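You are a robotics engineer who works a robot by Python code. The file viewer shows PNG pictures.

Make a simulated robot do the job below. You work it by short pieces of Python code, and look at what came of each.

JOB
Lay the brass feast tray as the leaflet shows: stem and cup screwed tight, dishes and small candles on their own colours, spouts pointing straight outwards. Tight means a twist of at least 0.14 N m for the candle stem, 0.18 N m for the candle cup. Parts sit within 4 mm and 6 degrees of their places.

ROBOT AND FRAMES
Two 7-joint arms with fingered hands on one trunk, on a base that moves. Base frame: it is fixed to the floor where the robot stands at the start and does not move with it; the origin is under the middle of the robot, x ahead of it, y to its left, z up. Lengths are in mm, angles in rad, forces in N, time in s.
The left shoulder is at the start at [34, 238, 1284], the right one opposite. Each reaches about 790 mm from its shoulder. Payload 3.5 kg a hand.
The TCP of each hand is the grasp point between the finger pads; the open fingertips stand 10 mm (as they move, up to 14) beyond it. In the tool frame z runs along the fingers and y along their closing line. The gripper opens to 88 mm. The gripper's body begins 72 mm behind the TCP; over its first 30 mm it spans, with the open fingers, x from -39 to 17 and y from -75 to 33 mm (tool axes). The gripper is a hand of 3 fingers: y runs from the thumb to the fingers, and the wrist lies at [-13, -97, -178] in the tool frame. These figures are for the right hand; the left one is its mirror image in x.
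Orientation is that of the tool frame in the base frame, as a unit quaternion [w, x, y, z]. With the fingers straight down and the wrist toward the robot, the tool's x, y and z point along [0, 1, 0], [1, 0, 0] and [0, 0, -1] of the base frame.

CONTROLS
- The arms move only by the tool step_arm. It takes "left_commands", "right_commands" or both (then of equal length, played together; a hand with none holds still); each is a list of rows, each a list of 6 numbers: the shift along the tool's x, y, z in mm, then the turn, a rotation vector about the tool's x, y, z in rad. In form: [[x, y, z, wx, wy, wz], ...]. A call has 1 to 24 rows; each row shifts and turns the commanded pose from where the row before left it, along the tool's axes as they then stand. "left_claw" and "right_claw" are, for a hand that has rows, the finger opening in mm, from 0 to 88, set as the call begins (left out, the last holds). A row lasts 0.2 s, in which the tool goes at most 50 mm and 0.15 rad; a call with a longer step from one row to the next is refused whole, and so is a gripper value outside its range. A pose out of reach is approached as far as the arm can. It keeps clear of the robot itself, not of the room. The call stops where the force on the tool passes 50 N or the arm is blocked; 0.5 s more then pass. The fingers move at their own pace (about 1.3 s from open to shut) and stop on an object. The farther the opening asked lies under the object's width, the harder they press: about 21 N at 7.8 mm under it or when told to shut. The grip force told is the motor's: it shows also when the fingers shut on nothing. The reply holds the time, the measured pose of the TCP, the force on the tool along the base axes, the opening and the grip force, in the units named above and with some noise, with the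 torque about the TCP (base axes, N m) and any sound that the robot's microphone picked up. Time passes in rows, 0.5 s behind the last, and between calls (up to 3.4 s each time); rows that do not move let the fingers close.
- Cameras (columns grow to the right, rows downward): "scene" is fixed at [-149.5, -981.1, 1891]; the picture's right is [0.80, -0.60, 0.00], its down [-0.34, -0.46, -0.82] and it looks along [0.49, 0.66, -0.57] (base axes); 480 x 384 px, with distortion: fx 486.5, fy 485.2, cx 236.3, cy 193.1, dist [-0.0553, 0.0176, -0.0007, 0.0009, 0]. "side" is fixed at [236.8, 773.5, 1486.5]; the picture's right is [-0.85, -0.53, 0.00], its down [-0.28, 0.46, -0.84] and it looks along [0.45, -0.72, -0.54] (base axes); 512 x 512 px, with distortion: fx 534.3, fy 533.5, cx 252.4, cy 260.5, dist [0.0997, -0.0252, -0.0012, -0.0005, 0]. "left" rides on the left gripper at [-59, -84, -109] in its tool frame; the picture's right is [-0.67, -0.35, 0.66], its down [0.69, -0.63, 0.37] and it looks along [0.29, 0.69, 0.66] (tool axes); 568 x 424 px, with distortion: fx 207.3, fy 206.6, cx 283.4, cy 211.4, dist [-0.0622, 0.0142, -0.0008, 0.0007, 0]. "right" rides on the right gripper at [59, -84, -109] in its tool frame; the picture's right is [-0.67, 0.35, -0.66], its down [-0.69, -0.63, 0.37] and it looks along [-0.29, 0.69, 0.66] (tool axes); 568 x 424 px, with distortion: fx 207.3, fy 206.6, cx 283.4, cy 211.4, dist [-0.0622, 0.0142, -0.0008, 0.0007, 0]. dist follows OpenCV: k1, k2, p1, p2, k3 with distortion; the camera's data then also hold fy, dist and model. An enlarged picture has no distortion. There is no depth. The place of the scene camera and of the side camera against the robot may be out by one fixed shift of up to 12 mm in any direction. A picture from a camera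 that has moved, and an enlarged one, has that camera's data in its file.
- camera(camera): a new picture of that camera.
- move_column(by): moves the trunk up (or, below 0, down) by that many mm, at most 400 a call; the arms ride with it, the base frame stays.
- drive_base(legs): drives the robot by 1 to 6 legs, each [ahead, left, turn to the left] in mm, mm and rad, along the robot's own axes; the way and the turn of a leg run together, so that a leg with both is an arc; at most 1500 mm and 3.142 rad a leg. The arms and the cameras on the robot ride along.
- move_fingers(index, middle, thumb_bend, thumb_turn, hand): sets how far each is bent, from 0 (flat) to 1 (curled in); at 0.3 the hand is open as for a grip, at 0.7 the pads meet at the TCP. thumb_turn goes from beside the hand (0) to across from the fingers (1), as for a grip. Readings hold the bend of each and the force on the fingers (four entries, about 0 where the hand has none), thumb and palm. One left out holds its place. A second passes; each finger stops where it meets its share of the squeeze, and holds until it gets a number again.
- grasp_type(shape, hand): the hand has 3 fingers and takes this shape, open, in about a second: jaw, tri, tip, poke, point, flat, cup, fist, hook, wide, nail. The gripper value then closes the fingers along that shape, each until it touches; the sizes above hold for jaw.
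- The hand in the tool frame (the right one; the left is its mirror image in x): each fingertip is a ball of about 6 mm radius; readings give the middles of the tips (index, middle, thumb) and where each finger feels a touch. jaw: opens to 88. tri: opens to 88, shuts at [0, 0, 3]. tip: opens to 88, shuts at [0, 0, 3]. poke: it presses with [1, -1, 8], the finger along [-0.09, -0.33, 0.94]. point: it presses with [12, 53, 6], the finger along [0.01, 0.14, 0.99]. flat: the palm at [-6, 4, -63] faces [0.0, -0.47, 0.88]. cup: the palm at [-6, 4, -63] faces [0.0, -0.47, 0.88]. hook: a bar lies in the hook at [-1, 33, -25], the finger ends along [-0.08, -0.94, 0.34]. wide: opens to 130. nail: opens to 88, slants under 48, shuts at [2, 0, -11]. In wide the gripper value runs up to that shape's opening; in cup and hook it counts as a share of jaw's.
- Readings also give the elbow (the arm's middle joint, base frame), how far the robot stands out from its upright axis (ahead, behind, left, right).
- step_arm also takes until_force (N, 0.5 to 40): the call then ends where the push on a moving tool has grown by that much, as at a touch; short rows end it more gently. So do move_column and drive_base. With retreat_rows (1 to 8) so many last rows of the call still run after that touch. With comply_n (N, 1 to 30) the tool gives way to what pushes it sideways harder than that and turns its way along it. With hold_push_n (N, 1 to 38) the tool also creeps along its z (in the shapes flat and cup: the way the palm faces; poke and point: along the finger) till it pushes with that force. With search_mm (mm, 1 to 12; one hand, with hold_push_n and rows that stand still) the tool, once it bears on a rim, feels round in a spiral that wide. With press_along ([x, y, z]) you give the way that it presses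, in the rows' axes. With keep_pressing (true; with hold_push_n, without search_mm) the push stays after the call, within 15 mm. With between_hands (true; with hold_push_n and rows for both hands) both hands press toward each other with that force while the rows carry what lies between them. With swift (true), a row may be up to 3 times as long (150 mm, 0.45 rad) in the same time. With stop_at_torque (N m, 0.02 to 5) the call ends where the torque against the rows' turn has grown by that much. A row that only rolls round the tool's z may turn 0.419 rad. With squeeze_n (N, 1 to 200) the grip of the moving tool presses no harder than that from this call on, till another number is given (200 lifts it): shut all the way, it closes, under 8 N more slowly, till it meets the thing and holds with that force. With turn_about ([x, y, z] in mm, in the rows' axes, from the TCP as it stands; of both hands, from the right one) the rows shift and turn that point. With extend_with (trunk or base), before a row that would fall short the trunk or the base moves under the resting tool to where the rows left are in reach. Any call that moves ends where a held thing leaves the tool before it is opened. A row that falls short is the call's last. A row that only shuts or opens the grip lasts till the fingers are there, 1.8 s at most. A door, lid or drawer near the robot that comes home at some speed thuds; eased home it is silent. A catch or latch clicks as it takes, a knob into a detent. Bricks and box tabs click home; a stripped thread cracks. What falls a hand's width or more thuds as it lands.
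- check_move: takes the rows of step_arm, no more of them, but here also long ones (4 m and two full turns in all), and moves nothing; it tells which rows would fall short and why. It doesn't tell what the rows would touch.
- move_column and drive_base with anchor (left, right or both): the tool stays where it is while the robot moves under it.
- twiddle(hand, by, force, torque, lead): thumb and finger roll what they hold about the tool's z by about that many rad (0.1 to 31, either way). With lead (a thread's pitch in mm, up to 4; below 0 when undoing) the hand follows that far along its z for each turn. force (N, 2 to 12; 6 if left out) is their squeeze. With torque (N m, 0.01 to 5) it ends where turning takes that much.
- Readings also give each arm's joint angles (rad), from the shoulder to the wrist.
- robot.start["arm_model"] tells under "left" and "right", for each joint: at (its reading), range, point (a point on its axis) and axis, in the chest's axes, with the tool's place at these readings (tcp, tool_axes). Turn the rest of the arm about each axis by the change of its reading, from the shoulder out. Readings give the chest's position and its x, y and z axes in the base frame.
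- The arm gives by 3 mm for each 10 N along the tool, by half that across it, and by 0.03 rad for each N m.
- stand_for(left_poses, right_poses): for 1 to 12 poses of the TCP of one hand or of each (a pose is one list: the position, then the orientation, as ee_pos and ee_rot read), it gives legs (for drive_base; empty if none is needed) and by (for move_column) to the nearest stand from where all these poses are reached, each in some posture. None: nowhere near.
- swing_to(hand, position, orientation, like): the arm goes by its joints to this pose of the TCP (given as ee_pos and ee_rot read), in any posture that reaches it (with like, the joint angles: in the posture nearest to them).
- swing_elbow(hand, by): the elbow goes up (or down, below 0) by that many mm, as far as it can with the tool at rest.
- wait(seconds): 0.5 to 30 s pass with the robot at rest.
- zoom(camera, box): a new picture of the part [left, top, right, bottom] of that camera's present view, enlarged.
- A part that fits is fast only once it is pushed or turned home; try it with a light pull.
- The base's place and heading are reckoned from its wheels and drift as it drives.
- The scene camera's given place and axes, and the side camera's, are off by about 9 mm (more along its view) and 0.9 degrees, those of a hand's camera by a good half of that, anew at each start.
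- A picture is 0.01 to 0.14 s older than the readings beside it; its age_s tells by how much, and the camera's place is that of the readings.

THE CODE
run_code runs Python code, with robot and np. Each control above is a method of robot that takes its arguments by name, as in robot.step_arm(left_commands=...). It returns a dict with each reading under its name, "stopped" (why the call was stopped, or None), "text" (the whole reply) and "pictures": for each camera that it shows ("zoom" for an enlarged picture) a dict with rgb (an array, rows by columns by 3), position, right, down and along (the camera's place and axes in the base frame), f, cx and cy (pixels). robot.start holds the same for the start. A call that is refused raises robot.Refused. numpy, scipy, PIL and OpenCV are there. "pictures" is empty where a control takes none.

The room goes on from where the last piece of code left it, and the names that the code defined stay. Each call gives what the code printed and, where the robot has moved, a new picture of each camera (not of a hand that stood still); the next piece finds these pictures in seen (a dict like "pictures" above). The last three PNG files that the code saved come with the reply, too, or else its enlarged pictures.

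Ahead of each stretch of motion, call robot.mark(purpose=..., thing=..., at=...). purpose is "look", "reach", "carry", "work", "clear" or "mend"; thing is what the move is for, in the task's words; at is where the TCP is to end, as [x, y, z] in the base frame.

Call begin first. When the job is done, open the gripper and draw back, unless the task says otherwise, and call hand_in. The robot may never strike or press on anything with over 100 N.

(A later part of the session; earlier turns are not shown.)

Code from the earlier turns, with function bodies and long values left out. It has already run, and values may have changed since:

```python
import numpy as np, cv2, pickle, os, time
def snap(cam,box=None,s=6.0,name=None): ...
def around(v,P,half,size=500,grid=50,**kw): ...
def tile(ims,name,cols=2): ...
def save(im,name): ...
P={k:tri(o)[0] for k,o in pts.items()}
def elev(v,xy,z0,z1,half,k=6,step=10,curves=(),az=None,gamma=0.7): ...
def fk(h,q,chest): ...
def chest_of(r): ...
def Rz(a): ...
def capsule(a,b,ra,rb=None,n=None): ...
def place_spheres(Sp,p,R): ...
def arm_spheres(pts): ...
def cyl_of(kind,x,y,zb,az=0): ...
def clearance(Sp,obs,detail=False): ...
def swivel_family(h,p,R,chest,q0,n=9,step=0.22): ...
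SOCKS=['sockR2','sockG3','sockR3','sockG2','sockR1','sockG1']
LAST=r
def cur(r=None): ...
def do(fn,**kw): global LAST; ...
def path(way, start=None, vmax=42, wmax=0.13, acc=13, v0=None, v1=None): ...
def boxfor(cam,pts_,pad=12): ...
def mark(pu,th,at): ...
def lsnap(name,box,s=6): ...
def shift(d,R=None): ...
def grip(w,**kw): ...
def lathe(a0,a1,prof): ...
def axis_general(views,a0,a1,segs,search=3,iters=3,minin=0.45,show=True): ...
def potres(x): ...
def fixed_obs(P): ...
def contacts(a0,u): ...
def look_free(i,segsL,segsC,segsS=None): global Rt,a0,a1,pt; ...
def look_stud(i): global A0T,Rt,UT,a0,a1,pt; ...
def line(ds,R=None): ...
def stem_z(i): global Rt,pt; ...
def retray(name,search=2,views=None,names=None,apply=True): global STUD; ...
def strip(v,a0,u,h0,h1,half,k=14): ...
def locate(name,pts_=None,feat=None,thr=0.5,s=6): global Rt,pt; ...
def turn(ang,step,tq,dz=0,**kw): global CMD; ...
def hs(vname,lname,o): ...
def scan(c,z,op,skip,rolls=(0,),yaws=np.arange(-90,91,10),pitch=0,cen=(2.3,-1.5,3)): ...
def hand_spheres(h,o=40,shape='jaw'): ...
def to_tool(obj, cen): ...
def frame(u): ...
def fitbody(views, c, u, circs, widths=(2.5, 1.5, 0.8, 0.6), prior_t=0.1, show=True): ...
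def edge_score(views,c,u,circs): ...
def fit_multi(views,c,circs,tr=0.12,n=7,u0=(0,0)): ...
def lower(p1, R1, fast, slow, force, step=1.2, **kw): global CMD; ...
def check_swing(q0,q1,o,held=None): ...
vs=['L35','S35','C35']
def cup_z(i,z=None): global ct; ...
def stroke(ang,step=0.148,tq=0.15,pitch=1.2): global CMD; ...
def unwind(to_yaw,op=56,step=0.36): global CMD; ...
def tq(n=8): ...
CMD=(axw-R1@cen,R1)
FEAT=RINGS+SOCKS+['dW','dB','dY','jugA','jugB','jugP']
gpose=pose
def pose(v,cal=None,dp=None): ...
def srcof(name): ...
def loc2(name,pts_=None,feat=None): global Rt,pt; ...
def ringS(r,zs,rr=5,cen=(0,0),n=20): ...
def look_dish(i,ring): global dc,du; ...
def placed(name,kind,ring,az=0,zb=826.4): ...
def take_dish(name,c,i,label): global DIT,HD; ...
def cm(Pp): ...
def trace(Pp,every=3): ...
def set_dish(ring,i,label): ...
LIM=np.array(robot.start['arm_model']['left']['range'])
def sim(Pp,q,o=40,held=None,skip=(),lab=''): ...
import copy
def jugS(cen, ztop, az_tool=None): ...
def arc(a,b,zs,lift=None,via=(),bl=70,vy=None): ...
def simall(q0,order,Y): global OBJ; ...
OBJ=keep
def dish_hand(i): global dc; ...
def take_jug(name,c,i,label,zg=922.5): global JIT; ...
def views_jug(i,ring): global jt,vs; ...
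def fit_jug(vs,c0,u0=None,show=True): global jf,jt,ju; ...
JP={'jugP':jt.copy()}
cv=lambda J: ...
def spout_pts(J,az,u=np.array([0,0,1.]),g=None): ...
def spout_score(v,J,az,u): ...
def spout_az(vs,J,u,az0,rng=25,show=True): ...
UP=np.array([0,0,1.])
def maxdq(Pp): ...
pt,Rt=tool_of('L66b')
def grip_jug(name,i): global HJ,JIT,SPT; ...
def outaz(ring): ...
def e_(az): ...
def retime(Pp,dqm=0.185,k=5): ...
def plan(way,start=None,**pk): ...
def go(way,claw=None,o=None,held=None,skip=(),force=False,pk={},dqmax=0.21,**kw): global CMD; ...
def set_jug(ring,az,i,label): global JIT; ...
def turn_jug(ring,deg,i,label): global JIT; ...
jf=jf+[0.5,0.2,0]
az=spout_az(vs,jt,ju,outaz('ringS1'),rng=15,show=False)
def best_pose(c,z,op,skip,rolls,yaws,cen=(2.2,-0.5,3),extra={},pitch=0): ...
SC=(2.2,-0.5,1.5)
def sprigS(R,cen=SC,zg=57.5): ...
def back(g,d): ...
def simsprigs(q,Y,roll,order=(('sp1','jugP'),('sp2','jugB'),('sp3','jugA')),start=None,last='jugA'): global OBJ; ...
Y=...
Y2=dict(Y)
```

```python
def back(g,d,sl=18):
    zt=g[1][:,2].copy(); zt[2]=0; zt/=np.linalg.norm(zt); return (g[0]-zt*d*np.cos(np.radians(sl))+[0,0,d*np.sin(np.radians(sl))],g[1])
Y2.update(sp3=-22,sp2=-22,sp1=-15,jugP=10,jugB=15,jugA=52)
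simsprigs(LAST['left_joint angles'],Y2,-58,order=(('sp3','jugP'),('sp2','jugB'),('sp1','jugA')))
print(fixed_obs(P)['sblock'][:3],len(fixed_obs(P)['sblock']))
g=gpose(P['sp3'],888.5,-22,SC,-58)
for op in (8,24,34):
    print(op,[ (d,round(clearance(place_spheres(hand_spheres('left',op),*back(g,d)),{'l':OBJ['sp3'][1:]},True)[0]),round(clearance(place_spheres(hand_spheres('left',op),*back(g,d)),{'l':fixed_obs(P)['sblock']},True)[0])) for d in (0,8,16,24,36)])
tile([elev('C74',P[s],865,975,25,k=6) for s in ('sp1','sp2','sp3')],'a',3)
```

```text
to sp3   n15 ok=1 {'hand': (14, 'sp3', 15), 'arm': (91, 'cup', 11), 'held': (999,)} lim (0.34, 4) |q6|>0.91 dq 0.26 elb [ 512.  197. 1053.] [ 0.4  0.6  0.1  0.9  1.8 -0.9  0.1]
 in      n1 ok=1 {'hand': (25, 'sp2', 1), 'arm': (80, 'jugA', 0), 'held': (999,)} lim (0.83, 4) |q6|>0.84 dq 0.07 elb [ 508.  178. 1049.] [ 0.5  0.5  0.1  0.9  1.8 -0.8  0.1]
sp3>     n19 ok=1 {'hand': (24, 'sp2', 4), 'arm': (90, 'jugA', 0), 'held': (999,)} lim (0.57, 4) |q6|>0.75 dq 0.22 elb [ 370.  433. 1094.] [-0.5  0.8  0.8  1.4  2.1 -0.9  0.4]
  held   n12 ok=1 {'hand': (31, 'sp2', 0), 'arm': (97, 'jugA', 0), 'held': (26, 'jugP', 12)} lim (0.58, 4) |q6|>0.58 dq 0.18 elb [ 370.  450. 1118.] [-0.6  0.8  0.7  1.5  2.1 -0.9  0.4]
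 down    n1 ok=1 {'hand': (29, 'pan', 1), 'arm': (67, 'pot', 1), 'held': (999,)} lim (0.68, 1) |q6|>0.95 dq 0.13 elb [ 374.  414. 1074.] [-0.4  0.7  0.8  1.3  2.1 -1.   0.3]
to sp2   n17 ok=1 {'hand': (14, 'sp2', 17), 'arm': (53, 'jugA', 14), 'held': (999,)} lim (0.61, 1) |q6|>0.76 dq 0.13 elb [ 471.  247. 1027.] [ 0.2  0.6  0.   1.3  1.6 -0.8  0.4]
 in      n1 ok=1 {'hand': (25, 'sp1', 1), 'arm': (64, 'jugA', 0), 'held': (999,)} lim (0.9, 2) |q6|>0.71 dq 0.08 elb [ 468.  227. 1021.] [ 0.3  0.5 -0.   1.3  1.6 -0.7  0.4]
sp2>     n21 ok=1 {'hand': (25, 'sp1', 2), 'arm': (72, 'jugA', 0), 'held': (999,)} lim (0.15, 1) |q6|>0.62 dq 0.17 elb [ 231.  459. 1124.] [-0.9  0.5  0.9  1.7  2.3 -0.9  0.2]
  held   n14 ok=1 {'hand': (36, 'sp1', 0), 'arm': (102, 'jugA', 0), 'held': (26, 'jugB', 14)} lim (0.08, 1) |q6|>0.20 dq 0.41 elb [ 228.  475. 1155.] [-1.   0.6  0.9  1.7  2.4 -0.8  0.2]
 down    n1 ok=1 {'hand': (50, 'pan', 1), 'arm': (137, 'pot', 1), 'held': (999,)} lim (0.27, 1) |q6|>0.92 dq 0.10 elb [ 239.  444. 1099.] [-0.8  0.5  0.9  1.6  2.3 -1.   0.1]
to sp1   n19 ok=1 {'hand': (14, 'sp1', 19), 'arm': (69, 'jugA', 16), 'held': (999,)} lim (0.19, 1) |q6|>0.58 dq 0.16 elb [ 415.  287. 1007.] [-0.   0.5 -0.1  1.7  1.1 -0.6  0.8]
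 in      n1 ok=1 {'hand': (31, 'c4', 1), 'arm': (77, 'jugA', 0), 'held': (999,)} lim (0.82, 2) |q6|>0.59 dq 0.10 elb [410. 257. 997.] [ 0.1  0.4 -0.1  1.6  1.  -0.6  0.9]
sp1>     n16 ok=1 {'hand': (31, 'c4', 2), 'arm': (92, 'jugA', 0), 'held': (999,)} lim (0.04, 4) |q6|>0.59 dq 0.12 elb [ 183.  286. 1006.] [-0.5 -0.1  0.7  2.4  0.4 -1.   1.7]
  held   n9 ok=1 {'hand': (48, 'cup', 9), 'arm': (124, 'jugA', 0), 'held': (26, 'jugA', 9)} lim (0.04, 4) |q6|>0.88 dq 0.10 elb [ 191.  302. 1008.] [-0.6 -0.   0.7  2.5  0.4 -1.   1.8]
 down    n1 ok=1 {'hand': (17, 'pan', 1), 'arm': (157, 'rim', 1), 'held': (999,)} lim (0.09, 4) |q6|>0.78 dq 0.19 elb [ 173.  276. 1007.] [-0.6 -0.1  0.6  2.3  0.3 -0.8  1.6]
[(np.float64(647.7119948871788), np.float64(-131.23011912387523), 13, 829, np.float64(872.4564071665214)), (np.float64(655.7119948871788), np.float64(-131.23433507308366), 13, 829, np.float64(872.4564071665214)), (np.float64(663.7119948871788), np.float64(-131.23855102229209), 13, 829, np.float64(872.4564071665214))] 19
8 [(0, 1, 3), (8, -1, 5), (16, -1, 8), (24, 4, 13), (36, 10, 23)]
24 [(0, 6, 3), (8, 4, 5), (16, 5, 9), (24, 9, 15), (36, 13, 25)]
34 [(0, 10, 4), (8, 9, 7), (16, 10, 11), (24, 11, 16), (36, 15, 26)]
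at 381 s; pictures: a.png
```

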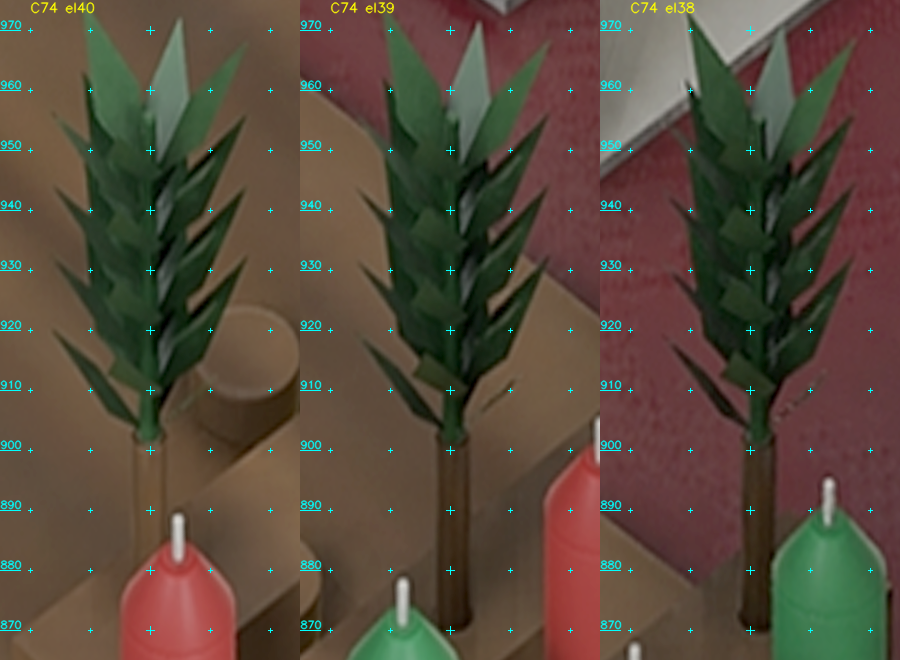

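```python
c=chest_of(LAST); fam=swivel_family('left',CMD[0],CMD[1],c,np.array(LAST['left_joint angles']))
fam=sorted(fam,key=lambda q:fk('left',q,c)[2][3][2])
for q in fam: print(np.round(fk('left',q,c)[2][3]),end=' ')
Y2.update(sp3=-18,sp2=-15,sp1=-10,jugP=10,jugB=10,jugA=50)
for q in fam:
    z_=fk('left',q,c)[2][3][2]
    if 1000<z_<1065: print('\nelbow',z_); simsprigs(q,Y2,-58,order=(('sp3','jugP'),('sp2','jugB'),('sp1','jugA')))
```

```text
4243
to sp3   n14 ok=1 {'hand': (14, 'sp3', 14), 'arm': (107, 'rim', 14), 'held': (999,)} lim (0.32, 4) |q6|>1.17 dq 0.26 elb [ 474.  140. 1028.] [ 0.5  0.3  0.7  1.   1.3 -1.2  0.2]
 in      n1 ok=1 {'hand': (23, 'sp2', 1), 'arm': (90, 'jugA', 0), 'held': (999,)} lim (0.61, 2) |q6|>1.09 dq 0.08 elb [ 469.  122. 1028.] [ 0.5  0.2  0.7  1.   1.3 -1.1  0.2]
sp3>     n19 ok=1 {'hand': (23, 'sp2', 4), 'arm': (93, 'pot', 19), 'held': (999,)} lim (0.53, 4) |q6|>1.09 dq 0.21 elb [ 405.  334. 1024.] [-0.1  0.5  1.2  1.4  1.7 -1.6  0.6]
  held   n12 ok=1 {'hand': (30, 'sp2', 0), 'arm': (96, 'cup', 8), 'held': (26, 'jugP', 12)} lim (0.53, 4) |q6|>1.40 dq 0.18 elb [ 412.  328. 1023.] [-0.   0.5  1.3  1.5  1.7 -1.6  0.7]
 down    n1 ok=1 {'hand': (29, 'pan', 1), 'arm': (66, 'jugB', 1), 'held': (999,)} lim (0.88, 2) |q6|>1.53 dq 0.15 elb [ 406.  320. 1017.] [-0.   0.5  1.3  1.3  1.7 -1.5  0.4]
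to sp2   n17 ok=1 {'hand': (14, 'sp2', 17), 'arm': (59, 'pot', 2), 'held': (999,)} lim (0.42, 2) |q6|>1.24 dq 0.13 elb [394. 129. 991.] [ 0.3  0.   0.7  1.4  1.2 -1.2  0.4]
 in      n1 ok=1 {'hand': (22, 'sp1', 1), 'arm': (92, 'jugA', 0), 'held': (999,)} lim (0.37, 2) |q6|>1.16 dq 0.08 elb [389. 111. 994.] [ 0.4 -0.   0.7  1.4  1.1 -1.2  0.3]
sp2>     n21 ok=1 {'hand': (23, 'sp1', 3), 'arm': (111, 'rim', 0), 'held': (999,)} lim (0.28, 4) |q6|>1.16 dq 0.15 elb [ 293.  373. 1024.] [-0.4  0.3  1.4  1.6  2.1 -1.7  0.6]
  held   n14 ok=1 {'hand': (35, 'sp1', 0), 'arm': (130, 'jugA', 1), 'held': (26, 'jugB', 14)} lim (0.28, 4) |q6|>1.47 dq 0.14 elb [ 292.  375. 1026.] [-0.4  0.3  1.4  1.7  2.1 -1.7  0.6]
 down    n1 ok=1 {'hand': (48, 'pan', 1), 'arm': (124, 'pot', 1), 'held': (999,)} lim (0.71, 2) |q6|>1.71 dq 0.13 elb [ 299.  357. 1014.] [-0.3  0.3  1.4  1.5  2.  -1.7  0.4]
to sp1   n19 ok=1 {'hand': (14, 'sp1', 19), 'arm': (83, 'jugA', 14), 'held': (999,)} lim (0.11, 2) |q6|>1.29 dq 0.18 elb [307.  93. 987.] [ 0.2 -0.3  0.8  1.7  1.  -1.3  0.4]
 in      n1 ok=1 {'hand': (32, 'c4', 1), 'arm': (108, 'jugA', 0), 'held': (999,)} lim (0.07, 2) |q6|>1.19 dq 0.10 elb [304.  77. 993.] [ 0.3 -0.3  0.8  1.7  1.  -1.2  0.3]
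sp1>     n16 ok=1 {'hand': (32, 'c4', 3), 'arm': (125, 'rim', 0), 'held': (999,)} lim (0.0, 2) |q6|>1.19 dq 0.10 elb [224. 141. 985.] [-0.1 -0.4  1.2  2.4  0.8 -1.2  1. ]
  held   n9 ok=1 {'hand': (48, 'cup', 9), 'arm': (153, 'jugA', 1), 'held': (26, 'jugA', 9)} lim (0.03, 4) |q6|>1.20 dq 0.09 elb [216. 179. 982.] [-0.2 -0.3  1.1  2.5  0.7 -1.2  1.2]
 down    n1 ok=1 {'hand': (16, 'pan', 1), 'arm': (157, 'rim', 1), 'held': (999,)} lim (0.0, 2) |q6|>0.92 dq 0.27 elb [194. 173. 990.] [-0.2 -0.4  1.   2.3  0.7 -0.9  1. ]

elbow 1027.830776811642
to sp3   n14 ok=1 {'hand': (14, 'sp3', 14), 'arm': (108, 'rim', 14), 'held': (999,)} lim (0.15, 2) |q6|>1.58 dq 0.26 elb [ 491.   28. 1094.] [ 1.   0.1  1.8  1.   0.7 -1.6 -0.1]
 in      n1 ok=1 {'hand': (23, 'sp2', 1), 'arm': (108, 'rim', 0), 'held': (999,)} lim (0.43, 2) |q6|>1.47 dq 0.11 elb [ 481.   19. 1092.] [ 1.   0.   1.8  1.   0.6 -1.5 -0.2]
sp3>     n19 ok=1 {'hand': (23, 'sp2', 4), 'arm': (84, 'cup', 19), 'held': (999,)} lim (0.11, 6) |q6|>1.47 dq 0.21 elb [ 565.  189. 1116.] [ 0.8  0.7  2.2  1.4  1.1 -2.5  0.4]
  held   n12 ok=1 {'hand': (30, 'sp2', 0), 'arm': (92, 'cup', 12), 'held': (26, 'jugP', 12)} lim (0.09, 6) |q6|>1.90 dq 0.19 elb [ 565.  184. 1116.] [ 0.8  0.6  2.1  1.5  1.1 -2.6  0.5]
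 down    n1 ok=1 {'hand': (29, 'pan', 1), 'arm': (57, 'cup', 1), 'held': (999,)} lim (0.35, 6) |q6|>2.33 dq 0.18 elb [ 545.  198. 1088.] [ 0.7  0.6  2.2  1.3  1.1 -2.3  0.3]
to sp2   n17 ok=1 {'hand': (14, 'sp2', 17), 'arm': (57, 'cup', 0), 'held': (999,)} lim (0.0, 6) |q6|>1.76 dq 0.31 elb [ 441.  -29. 1110.] [ 1.1 -0.1  2.   1.4  0.7 -1.8 -0.2]
 in      n1 ok=1 {'hand': (22, 'sp1', 1), 'arm': (105, 'rim', 0), 'held': (999,)} lim (0.2, 2) |q6|>1.62 dq 0.13 elb [ 427.  -36. 1108.] [ 1.1 -0.2  2.   1.4  0.6 -1.6 -0.3]
sp2>     n21 ok=0 {'hand': (23, 'sp1', 3), 'arm': (105, 'sp1', 0), 'held': (999,)} lim (0.0, 3) |q6|>1.62 dq 0.29 elb [ 598.  257. 1224.] [ 1.   1.1  2.6  1.7  0.5 -2.9 -0. ]
  held   n14 ok=0 {'hand': (35, 'sp1', 0), 'arm': (136, 'jugA', 2), 'held': (26, 'jugB', 14)} lim (0.0, 3) |q6|>1.99 dq 0.18 elb [ 600.  267. 1250.] [ 1.1  1.2  2.6  1.7  0.4 -2.9 -0.1]
 down    n1 ok=0 {'hand': (48, 'pan', 1), 'arm': (115, 'pot', 1), 'held': (999,)} lim (0.0, 3) |q6|>2.86 dq 0.54 elb [ 560.  246. 1119.] [ 0.7  0.8  2.6  1.5  1.  -2.9  0.3]
to sp1   n19 ok=0 {'hand': (14, 'sp1', 19), 'arm': (83, 'jugA', 14), 'held': (999,)} lim (0.0, 3) |q6|>1.83 dq 0.68 elb [ 403.  -71. 1143.] [ 1.3 -0.3  2.3  1.7  0.7 -1.8 -0.3]
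 in      n1 ok=1 {'hand': (32, 'c4', 1), 'arm': (108, 'jugA', 0), 'held': (999,)} lim (0.05, 2) |q6|>1.67 dq 0.15 elb [ 386.  -76. 1143.] [ 1.3 -0.3  2.3  1.7  0.7 -1.7 -0.4]
sp1>     n16 ok=1 {'hand': (32, 'c4', 3), 'arm': (125, 'rim', 0), 'held': (999,)} lim (0.0, 3) |q6|>1.67 dq 0.10 elb [ 490.  -10. 1132.] [ 1.2  0.1  2.6  2.4  1.1 -2.1  0.2]
  held   n9 ok=1 {'hand': (48, 'cup', 9), 'arm': (155, 'jugA', 1), 'held': (26, 'jugA', 9)} lim (0.0, 3) |q6|>1.86 dq 0.08 elb [ 505.  -10. 1152.] [ 1.2  0.1  2.6  2.5  1.1 -2.1  0.2]
 down    n1 ok=1 {'hand': (16, 'pan', 1), 'arm': (157, 'rim', 1), 'held': (999,)} lim (0.0, 3) |q6|>1.85 dq 0.20 elb [ 451.  -10. 1095.] [ 1.1 -0.1  2.5  2.3  1.1 -1.9  0.1]

elbow 1038.948785417668
to sp3   n14 ok=1 {'hand': (14, 'sp3', 14), 'arm': (106, 'rim', 13), 'held': (999,)} lim (0.32, 4) |q6|>1.06 dq 0.25 elb [ 481.  164. 1028.] [ 0.4  0.3  0.5  1.   1.4 -1.1  0.2]
 in      n1 ok=1 {'hand': (23, 'sp2', 1), 'arm': (82, 'jugA', 0), 'held': (999,)} lim (0.7, 2) |q6|>0.99 dq 0.07 elb [ 477.  145. 1028.] [ 0.5  0.3  0.5  1.   1.4 -1.   0.2]
sp3>     n19 ok=1 {'hand': (23, 'sp2', 4), 'arm': (93, 'pot', 19), 'held': (999,)} lim (0.53, 4) |q6|>0.99 dq 0.20 elb [ 388.  368. 1038.] [-0.2  0.6  1.1  1.4  1.8 -1.4  0.6]
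  held   n12 ok=1 {'hand': (30, 'sp2', 0), 'arm': (101, 'jugA', 0), 'held': (26, 'jugP', 12)} lim (0.53, 4) |q6|>1.19 dq 0.18 elb [ 389.  371. 1041.] [-0.2  0.6  1.1  1.5  1.8 -1.4  0.6]
 down    n1 ok=1 {'hand': (29, 'pan', 1), 'arm': (67, 'pot', 1), 'held': (999,)} lim (0.93, 2) |q6|>1.35 dq 0.15 elb [ 390.  352. 1029.] [-0.2  0.5  1.1  1.3  1.8 -1.3  0.4]
to sp2   n17 ok=1 {'hand': (14, 'sp2', 17), 'arm': (59, 'pot', 2), 'held': (999,)} lim (0.56, 2) |q6|>1.07 dq 0.13 elb [405. 172. 989.] [ 0.2  0.2  0.5  1.4  1.3 -1.1  0.4]
 in      n1 ok=1 {'hand': (22, 'sp1', 1), 'arm': (81, 'jugA', 0), 'held': (999,)} lim (0.51, 2) |q6|>1.00 dq 0.07 elb [402. 152. 990.] [ 0.3  0.1  0.5  1.4  1.2 -1.   0.4]
sp2>     n21 ok=1 {'hand': (23, 'sp1', 3), 'arm': (101, 'jugA', 0), 'held': (999,)} lim (0.29, 4) |q6|>1.00 dq 0.15 elb [ 268.  404. 1051.] [-0.6  0.4  1.2  1.6  2.1 -1.5  0.5]
  held   n14 ok=1 {'hand': (35, 'sp1', 0), 'arm': (115, 'jugA', 0), 'held': (26, 'jugB', 14)} lim (0.29, 4) |q6|>1.22 dq 0.14 elb [ 259.  416. 1063.] [-0.6  0.4  1.2  1.7  2.2 -1.4  0.5]
 down    n1 ok=1 {'hand': (48, 'pan', 1), 'arm': (124, 'pot', 1), 'held': (999,)} lim (0.59, 1) |q6|>1.47 dq 0.12 elb [ 274.  389. 1037.] [-0.5  0.4  1.2  1.5  2.1 -1.5  0.3]
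to sp1   n19 ok=1 {'hand': (14, 'sp1', 19), 'arm': (83, 'jugA', 15), 'held': (999,)} lim (0.3, 2) |q6|>1.10 dq 0.18 elb [318. 153. 973.] [ 0.1 -0.1  0.5  1.7  1.1 -1.1  0.5]
 in      n1 ok=1 {'hand': (32, 'c4', 1), 'arm': (107, 'jugA', 0), 'held': (999,)} lim (0.25, 2) |q6|>1.02 dq 0.08 elb [316. 133. 977.] [ 0.1 -0.2  0.5  1.6  1.  -1.   0.5]
sp1>     n16 ok=1 {'hand': (32, 'c4', 3), 'arm': (125, 'rim', 0), 'held': (999,)} lim (0.03, 4) |q6|>1.02 dq 0.10 elb [209. 172. 985.] [-0.2 -0.4  1.1  2.4  0.7 -1.1  1.1]
  held   n9 ok=1 {'hand': (48, 'cup', 9), 'arm': (153, 'jugA', 1), 'held': (26, 'jugA', 9)} lim (0.03, 4) |q6|>1.21 dq 0.09 elb [218. 173. 982.] [-0.2 -0.3  1.1  2.5  0.7 -1.2  1.2]
 down    n1 ok=1 {'hand': (16, 'pan', 1), 'arm': (157, 'rim', 1), 'held': (999,)} lim (0.01, 2) |q6|>0.93 dq 0.19 elb [197. 168. 989.] [-0.2 -0.4  1.   2.3  0.7 -0.9  1. ]
at 381 s; pictures: none, as the robot has not moved
```

```python
mark('clear','spouted jug',list(np.round(CMD[0]+[0,-15,42])))
r=go([(CMD[0]+[0,0,33],CMD[1],12),(CMD[0]+[2,-18,42],CMD[1],0)],skip=('jugA',))
g=gpose(P['sp3'],888.5,-18,SC,-58); h=back(g,36)
mark('reach','sprig',list(np.round(g[0])))
r=do('swing_elbow',hand='left',by=float(1048-LAST['left_elbow'][2]))
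way=[([715,40,945],None,70),(back(g,85)[0],g[1],25),(h[0],h[1],0)]
Pp=plan(way,acc=9); sim(Pp,LAST['left_joint angles'],30); cm(Pp); trace(Pp,2)
```

```text
rows 4 ik True {'hand': (41.5, 'cup', 'row0', 99), 'arm': (114.2, 'cup', 'row0', 0), 'held': (999,)} end elbow [ 350.32  470.34 1145.29] q [-0.71  0.9   0.49  2.2   1.15 -1.16  0.69]
   max dq 0.06
t 381.6 stop: None | p [643.2 222.7 962.9] yaw -28.4 zaxis [    1.72     1.02 -1000.  ] | F [-0.5, -0.7, 0.3] T [-0.03, 0.0, 0.03] | open 42.7 grip 0.1 [0.0, 0.1, 0.1, 0.1, 0.1, 0.1]
   tips [[-4.9, 28.2, 2.8], [8.9, 27.9, 2.5], [-0.3, -29.2, 2.8]] elbow [347.9, 468.4, 1147.3] q [-0.735, 0.899, 0.508, 2.22, 1.15, -1.157, 0.698] chest [106.3, 50.2, 1272.7]
   !! left joints allow a turn about the tool's z of: [4.712, -3.665]
   err [-2.84 -1.62  1.71] [ 1.02 -1.72  0.89]
t 382.6 stop: None | p [643.  222.6 962.4] yaw -28.4 zaxis [    1.02    -1.72 -1000.  ] | F [0.0, -0.6, 0.1] T [0.03, 0.0, 0.0] | open 42.7 grip 0.0 [0.1, 0.0, 0.1, 0.0, 0.0, 0.0]
   tips [[-4.9, 28.2, 2.8], [8.9, 27.9, 2.5], [-0.3, -29.2, 2.8]] elbow [317.0, 404.3, 1057.7] q [-0.508, 0.553, 0.644, 2.231, 1.244, -1.541, 0.508] chest [107.6, 49.1, 1272.5]
         n15 ok=1 {'hand': (14, 'sp3', 15), 'arm': (61, 'jugA', 10), 'held': (999,)} lim (0.3, 4) |q6|>1.06 dq 0.18 elb [ 481.  165. 1027.] [ 0.4  0.3  0.5  1.   1.5 -1.1  0.2]
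every row is in reach
   [646. 224. 961.] -28 True [-0.5   0.56  0.64  2.21  1.24 -1.54  0.5 ] [ 323.  407. 1054.]
   [653. 205. 959.] -28 True [-0.44  0.56  0.61  2.18  1.26 -1.54  0.55] [ 336.  399. 1049.]
   [671. 157. 955.] -26 True [-0.32  0.56  0.55  2.09  1.29 -1.52  0.62] [ 363.  374. 1035.]
   [698.  88. 949.] -24 True [-0.14  0.52  0.48  1.93  1.31 -1.46  0.66] [ 395.  329. 1017.]
   [737.  23. 939.] -21 True [ 0.05  0.46  0.45  1.67  1.35 -1.33  0.6 ] [ 426.  274. 1008.]
   [782. -26. 926.] -19 True [ 0.25  0.42  0.48  1.32  1.44 -1.21  0.43] [ 461.  223. 1015.]
   [804. -68. 913.] -18 True [ 0.4   0.39  0.5   1.05  1.5  -1.12  0.26] [ 484.  183. 1029.]
   [797. -94. 904.] -18 True [ 0.43  0.35  0.49  1.02  1.46 -1.07  0.24] [ 481.  168. 1027.]
   [796. -99. 902.] -18 True [ 0.43  0.35  0.48  1.02  1.45 -1.06  0.24] [ 481.  165. 1027.]
at 383 s; pictures: scene, left, side
```

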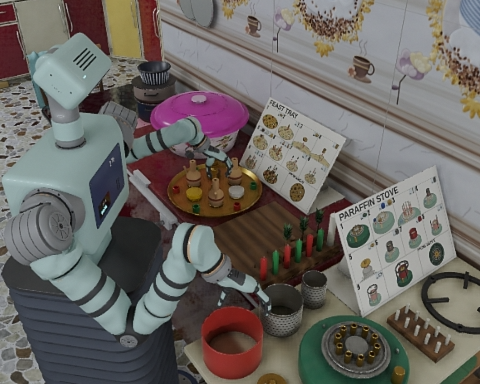

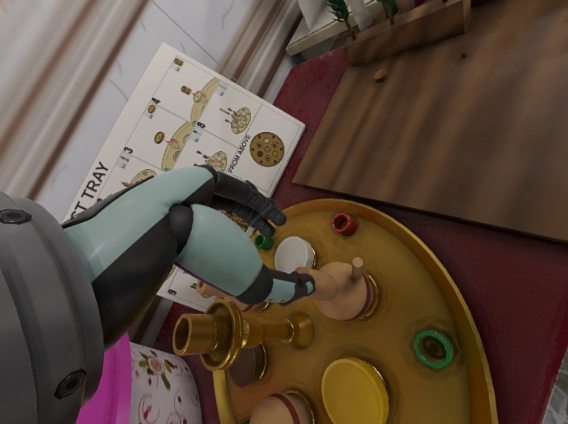

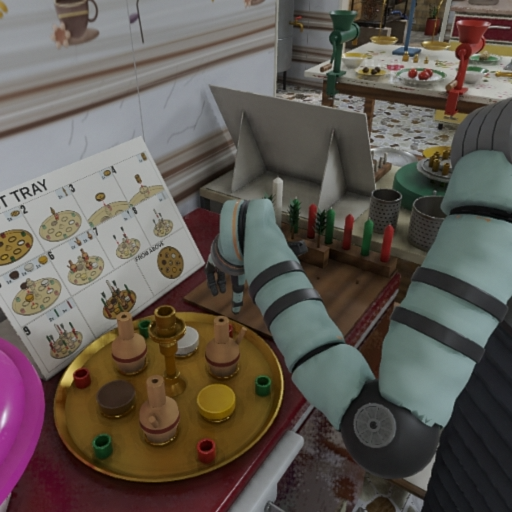

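```python
r=go(way,claw=30,pk=dict(acc=9))
def look_sprig(s,i,c=None,z0=873,z1=900,feat=None):
    global sa0,sa1,vs
    c=P[s] if c is None else c; A=np.r_[c[:2],z0]; B=np.r_[c[:2],z1]
    loc2('L%d'%i,pts_=[A,B,B+[0,0,40]])
    snap('scene',boxfor('scene',[A,B+[0,0,70]],pad=14),name='C%d'%i); snap('side',boxfor('side',[A,B+[0,0,70]],pad=18),name='S%d'%i); vs=['L%d'%i,'C%d'%i,'S%d'%i]
    sa0,sa1=axis_general(vs,A,B,[(1,z1-z0-1,2.75)],search=4,minin=0.4)
    m=(sa0+sa1)/2; print('stem in tool',(m-pt)@Rt)
    tile([around(v,m+[0,0,10],45,size=480,grid=0,gamma=0.6,curves=lathe(sa0,sa1,[(2.75,0),(2.75,14),(2.75,z1-z0)])) for v in vs],'a',3)
FEAT=[f for f in FEAT if f in SOCKS]
look_sprig('sp3',79)
```

```text
rows 15 ik True {'hand': (14.1, 'sp3', 'row15', 42), 'arm': (61.0, 'jugA', 'row10', 5), 'held': (999,)} end elbow [ 480.7   164.87 1026.97] q [ 0.43  0.35  0.48  1.02  1.45 -1.06  0.24]
   max dq 0.18
t 386.7 stop: None | p [793.3 -99.4 904.6] yaw -18.2 zaxis [-263.96 -802.79 -534.65] | F [-0.8, 0.5, 0.4] T [0.03, -0.02, -0.02] | open 29.2 grip 0.0 [0.1, 0.0, 0.0, 0.0, 0.0, 0.0]
   tips [[-4.7, 21.3, 4.2], [8.7, 21.3, 2.8], [-0.1, -22.7, 2.3]] elbow [476.2, 167.1, 1025.1] q [0.41, 0.339, 0.482, 1.07, 1.436, -1.073, 0.272] chest [107.9, 48.7, 1272.1]
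   !! left joints allow a turn about the tool's z of: [0.524, -1.745]
   err [-2.44 -0.61  2.31] [ 5.34 -1.65 -3.45]
   (no features) tool [793.56 -98.86 904.86] cmd-tool [ 2.18  0.07 -2.58]
   L79 (1, 26, 2.75) off [-0.02 -0.02] dr 0.02 inl 0.83 
   C79 (1, 26, 2.75) off [-0.02  0.01] dr -0.11 inl 0.75 
   S79 (1, 26, 2.75) off [0.76 1.13] dr 0.01 inl 0.54 
   axis [ 785.85 -131.3   872.99] [ 786.18 -132.23  899.97] dir [ 12.24 -34.26 999.34]
stem in tool [-2.43  3.11 38.24]
at 387 s; pictures: scene, left, side, a.png
```

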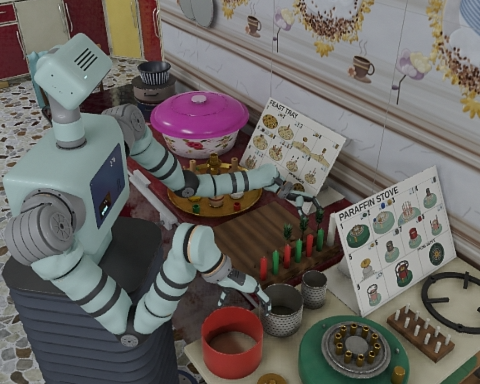

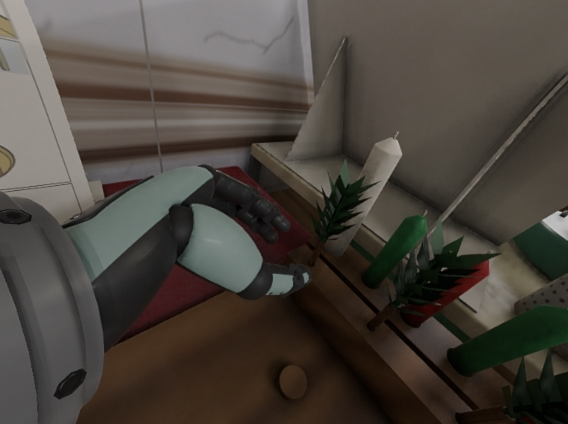

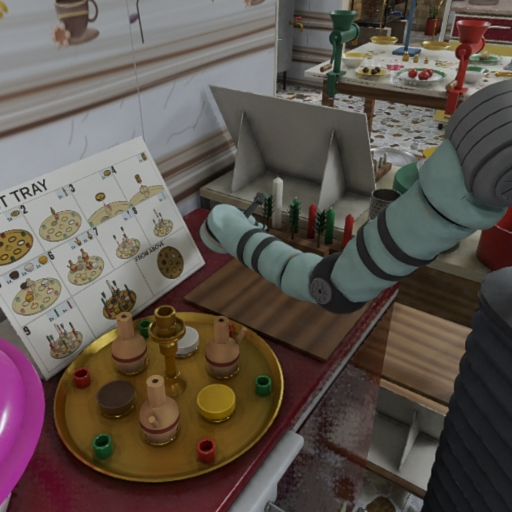

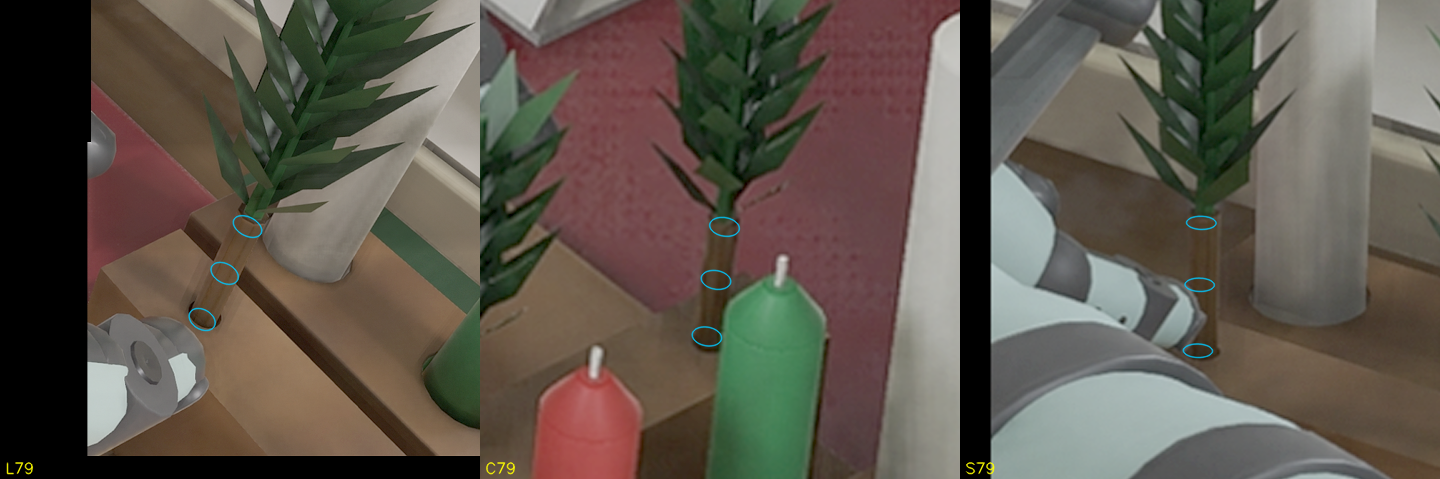

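```python
def at_z(a0,a1,z): return a0+(a1-a0)*(z-a0[2])/(a1[2]-a0[2])
def take_sprig(s,i,zg=889.3):
    d=to_tool(at_z(sa0,sa1,zg),SC); print(d)
    mark('reach','sprig',list(np.round(CMD[0]+d)))
    go([shift(d)+(0,)],skip=(s,),pk=dict(acc=5,vmax=12))
    r=grip(0,squeeze_n=8)
    A,B=sa0.copy(),sa1.copy()
    loc2('L%d'%i,pts_=[A,B,B+[0,0,40]])
    snap('scene',boxfor('scene',[A,B+[0,0,70]],pad=14),name='C%d'%i); snap('side',boxfor('side',[A,B+[0,0,70]],pad=18),name='S%d'%i)
    tile([around(v+str(i),(A+B)/2+[0,0,5],38,size=500,grid=0,gamma=0.6,curves=lathe(A,B,[(2.75,0),(2.75,28.5)])) for v in 'LCS'],'a',3)
take_sprig('sp3',80)
```

```text
[ -7.01 -33.07 -12.9 ]
rows 5 ik True {'hand': (2.7, 'sblock', 'row5', 64), 'arm': (81.1, 'jugA', 'row0', 6), 'held': (999,)} end elbow [ 480.06  142.93 1028.78] q [ 0.48  0.3   0.47  0.95  1.4  -0.99  0.18]
   max dq 0.02
t 388.1 stop: None | p [ 786.3 -131.7  892.2] yaw -18.2 zaxis [-263.96 -802.79 -534.65] | F [-0.2, -0.4, 0.2] T [0.02, -0.01, -0.02] | open 29.2 grip 0.0 [0.0, 0.0, 0.1, 0.0, 0.0, 0.0]
   tips [[-4.7, 21.3, 4.2], [8.7, 21.3, 2.8], [-0.1, -22.7, 2.3]] elbow [473.8, 147.4, 1023.9] q [0.461, 0.295, 0.459, 0.995, 1.391, -0.995, 0.216] chest [107.9, 48.3, 1272.1]
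   !! left joints allow a turn about the tool's z of: [0.524, -1.571]
   err [-2.44  0.16  2.82] [ 5.34 -1.65 -3.45]
t 389.9 stop: None | p [ 786.2 -134.   892.3] yaw -18.2 zaxis [-263.96 -802.79 -534.65] | F [3.7, -3.4, -0.1] T [0.03, 0.02, -0.02] | open 0.6 grip 7.2 [9.4, 1.6, 0.0, 0.1, 7.3, 0.1]
   tips [[-5.1, 0.8, 3.2], [9.8, 5.9, 3.3], [0.0, -9.9, 1.4]] elbow [472.6, 142.4, 1023.3] q [0.463, 0.297, 0.459, 0.993, 1.389, -0.995, 0.218] chest [108.4, 47.3, 1272.6]
    left_mean force: [0.58, -0.45, 0.05]
    left_touch: [[-4.3, -1.7, -4.9], [9.1, -0.3, 2.6], [0.4, -6.0, -0.4]]
   !! left joints allow a turn about the tool's z of: [0.524, -1.571]
   (no features) tool [ 787.06 -133.67  891.42] cmd-tool [ 1.68  1.8  -2.04]
at 390 s; pictures: scene, left, side, a.png
```

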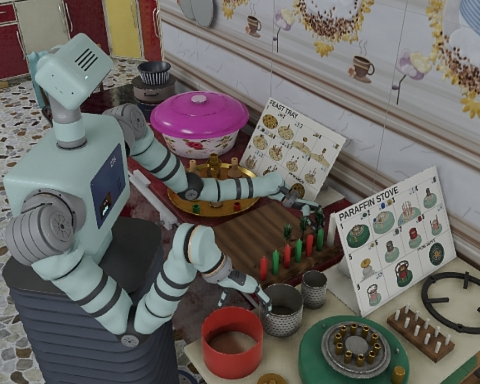

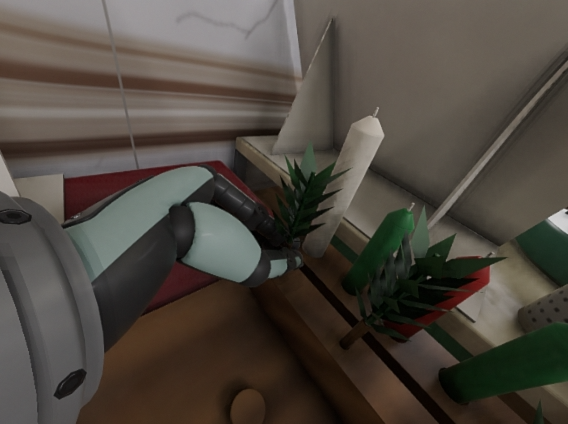

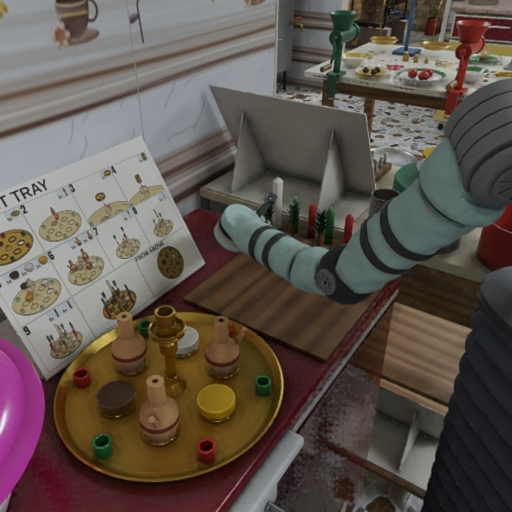

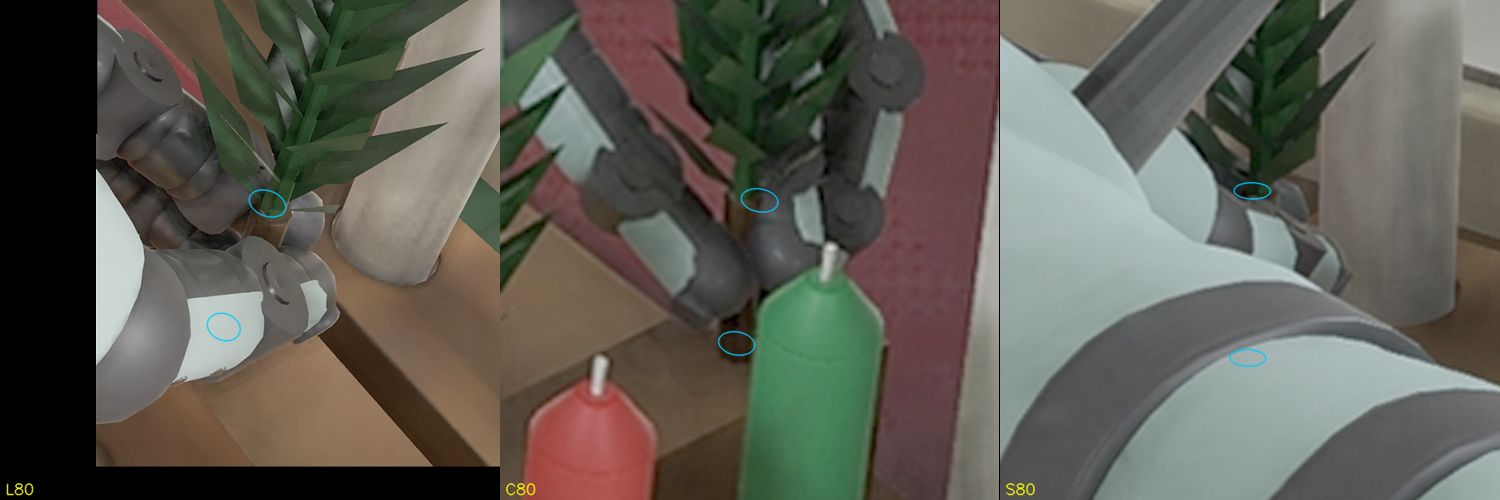

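```python
mark('carry','sprig',list(np.round(CMD[0]+[2,-1.5,60])))
r=go([(CMD[0]+[2.0,-1.5,4],CMD[1],2),(CMD[0]+[2.0,-1.5,56],CMD[1],0)],skip=('sp3','sblock'),pk=dict(vmax=5,acc=4),until_force=7)
def look_held(i,c0=None,u0=None,show=True,extra=[]):
    # stem from its foot (h=0) to the first leaves (h=70)
    global sa0,sa1,vs
    p,R=cur()
    c0=p+R@SGT if c0 is None else c0; u0=R@SUT if u0 is None else u0
    A=c0-u0*58.3; B=A+u0*70
    loc2('L%d'%i,pts_=[A-[0,0,15],B,B+u0*60]+extra)
    A=A+(pt-p); B=B+(pt-p)
    snap('scene',boxfor('scene',[A-[0,0,15],B+u0*70],pad=14),name='C%d'%i); snap('side',boxfor('side',[A-[0,0,15],B+u0*70],pad=18),name='S%d'%i); vs=['L%d'%i,'C%d'%i,'S%d'%i]
    sa0,sa1=axis_general(vs,A,B,[(3,40,2.75)],search=7,minin=0.4)
    if show: tile([around(v,(sa0+sa1)/2+[0,0,15],70,size=520,grid=0,gamma=0.6,curves=lathe(sa0,sa1,[(2.75,0),(2.75,35),(2.75,70),(1.5,120)])) for v in vs],'a',3)
SGT=np.array([2.2,-3.5,-0.5]); SUT=np.array([0,0,1.])@CMD[1]
look_held(81)
```

```text
rows 12 ik True {'hand': (28.0, 'big', 'row2', 42), 'arm': (95.8, 'jugA', 'row0', 6), 'held': (999,)} end elbow [ 480.57  152.99 1027.49] q [ 0.45  0.33  0.43  1.16  1.33 -1.08  0.45]
   max dq 0.03
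t 392.7 stop: None | p [ 789.  -133.7  946.8] yaw -18.2 zaxis [-263.96 -802.79 -534.65] | F [0.2, 0.0, -0.2] T [0.0, 0.01, -0.03] | open 0.0 grip 3.7 [0.1, 0.1, 0.1, 0.0, 0.1, 0.0]
   tips [[-4.9, -0.7, 2.1], [10.4, 3.3, 2.2], [1.4, -7.9, 2.2]] elbow [478.3, 159.5, 1024.0] q [0.44, 0.328, 0.414, 1.197, 1.323, -1.084, 0.482] chest [108.4, 47.8, 1272.6]
   !! left joints allow a turn about the tool's z of: [0.873, -1.745]
   err [-1.74 -0.34  1.42] [ 5.34 -1.65 -3.45]
   (no features) tool [ 789.54 -134.17  947.04] cmd-tool [ 1.19  0.8  -1.66]
   L81 (3, 40, 2.75) off [-0.56 -1.54] dr 0.24 inl 0.35 X
   C81 (3, 40, 2.75) off [ 1.37 -1.18] dr -0.14 inl 0.67 
   S81 (3, 40, 2.75) off [-1.46 -1.44] dr 0.13 inl 0.04 X
   axis [ 795.93 -134.    887.57] [ 781.9  -128.8   955.95] dir [-200.51   74.22  976.88]
at 393 s; pictures: scene, left, side, a.png
```

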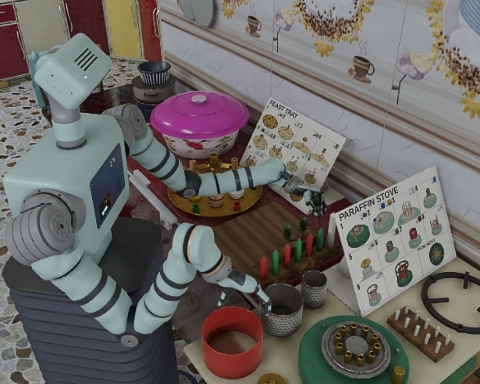

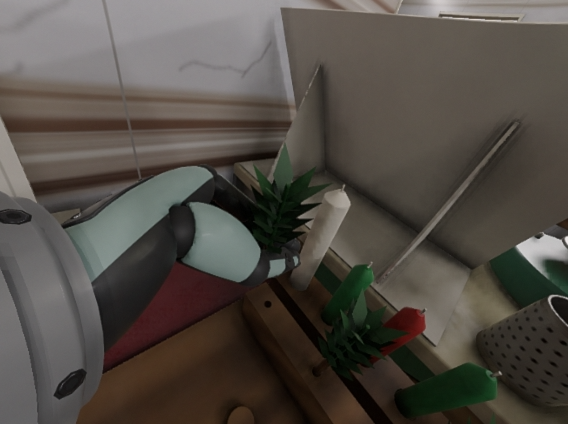

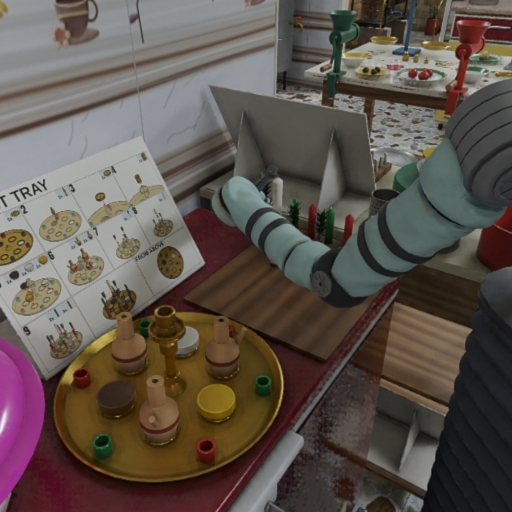

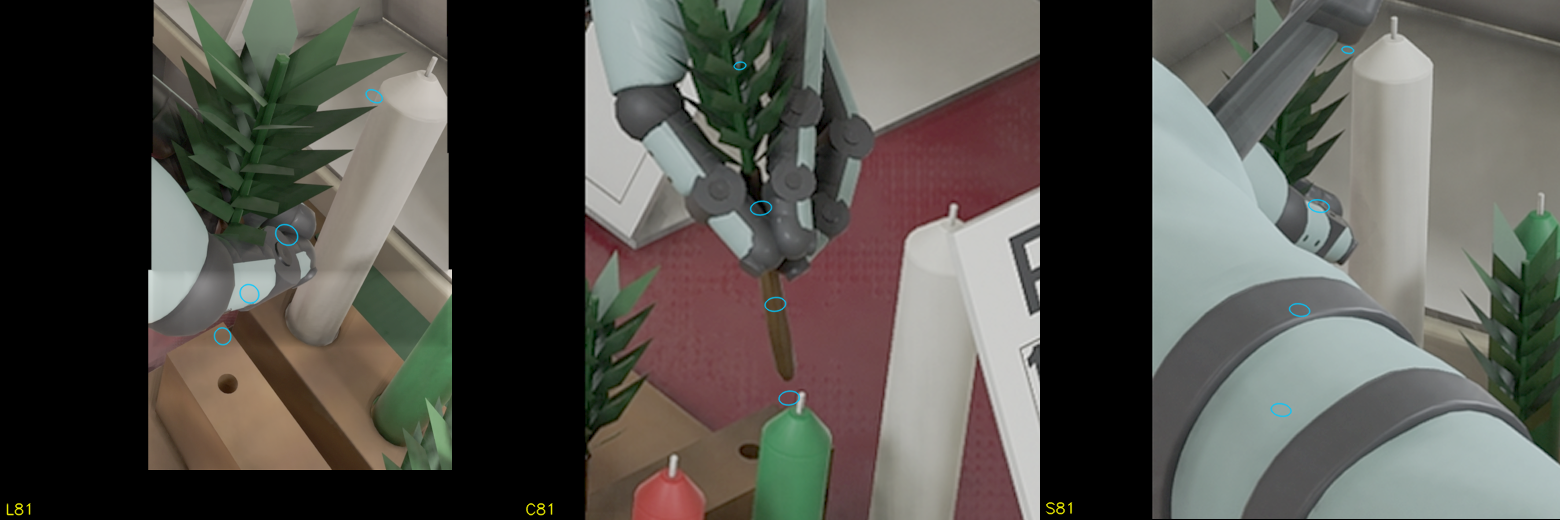

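```python
p,R=cur()
snap('scene',boxfor('scene',[p-[0,0,60],p+[0,0,90]],pad=25),name='C81b'); snap('side',boxfor('side',[p-[0,0,60],p+[0,0,90]],pad=30),name='S81b'); lsnap('L81b',[215,120,345,300])
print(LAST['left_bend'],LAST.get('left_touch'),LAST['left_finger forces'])
r_=robot.camera(camera='right'); 
tile([around('L81b',p+[0,0,15],55,size=520,grid=50,gamma=0.55),around('C81b',p+[0,0,5],85,size=520,grid=50,gamma=0.55),around('S81b',p+[0,0,15],70,size=520,grid=50,gamma=0.55)],'a',3)
save(cv2.resize(r_['pictures']['right']['rgb'],None,fx=1.6,fy=1.6),'b')
print(srcof('crop'))
```

```text
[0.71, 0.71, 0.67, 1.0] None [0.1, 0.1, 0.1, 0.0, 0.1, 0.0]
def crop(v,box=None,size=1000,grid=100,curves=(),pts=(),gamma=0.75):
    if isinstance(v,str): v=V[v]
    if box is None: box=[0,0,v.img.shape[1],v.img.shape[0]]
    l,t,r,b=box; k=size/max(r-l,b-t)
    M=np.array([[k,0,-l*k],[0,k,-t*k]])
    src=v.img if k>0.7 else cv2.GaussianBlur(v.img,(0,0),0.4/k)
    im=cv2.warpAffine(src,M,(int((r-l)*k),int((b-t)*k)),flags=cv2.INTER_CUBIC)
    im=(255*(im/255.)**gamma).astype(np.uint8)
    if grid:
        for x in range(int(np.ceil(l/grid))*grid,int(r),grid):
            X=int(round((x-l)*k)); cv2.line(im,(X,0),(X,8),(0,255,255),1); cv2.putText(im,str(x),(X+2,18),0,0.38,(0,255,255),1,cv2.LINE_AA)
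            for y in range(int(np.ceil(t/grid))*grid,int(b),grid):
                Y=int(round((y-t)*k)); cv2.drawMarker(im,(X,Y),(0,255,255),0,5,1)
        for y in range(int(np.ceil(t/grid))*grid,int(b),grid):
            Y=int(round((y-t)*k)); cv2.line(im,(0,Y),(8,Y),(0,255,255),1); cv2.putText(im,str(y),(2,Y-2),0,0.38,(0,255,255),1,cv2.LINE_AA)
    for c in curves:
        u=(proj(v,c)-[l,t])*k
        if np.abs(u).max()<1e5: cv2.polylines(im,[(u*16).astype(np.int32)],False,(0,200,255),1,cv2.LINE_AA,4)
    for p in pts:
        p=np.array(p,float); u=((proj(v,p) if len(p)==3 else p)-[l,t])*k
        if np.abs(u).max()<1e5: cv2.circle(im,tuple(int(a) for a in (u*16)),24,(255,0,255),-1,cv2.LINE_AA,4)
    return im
at 393 s; pictures: a.png, b.png
```

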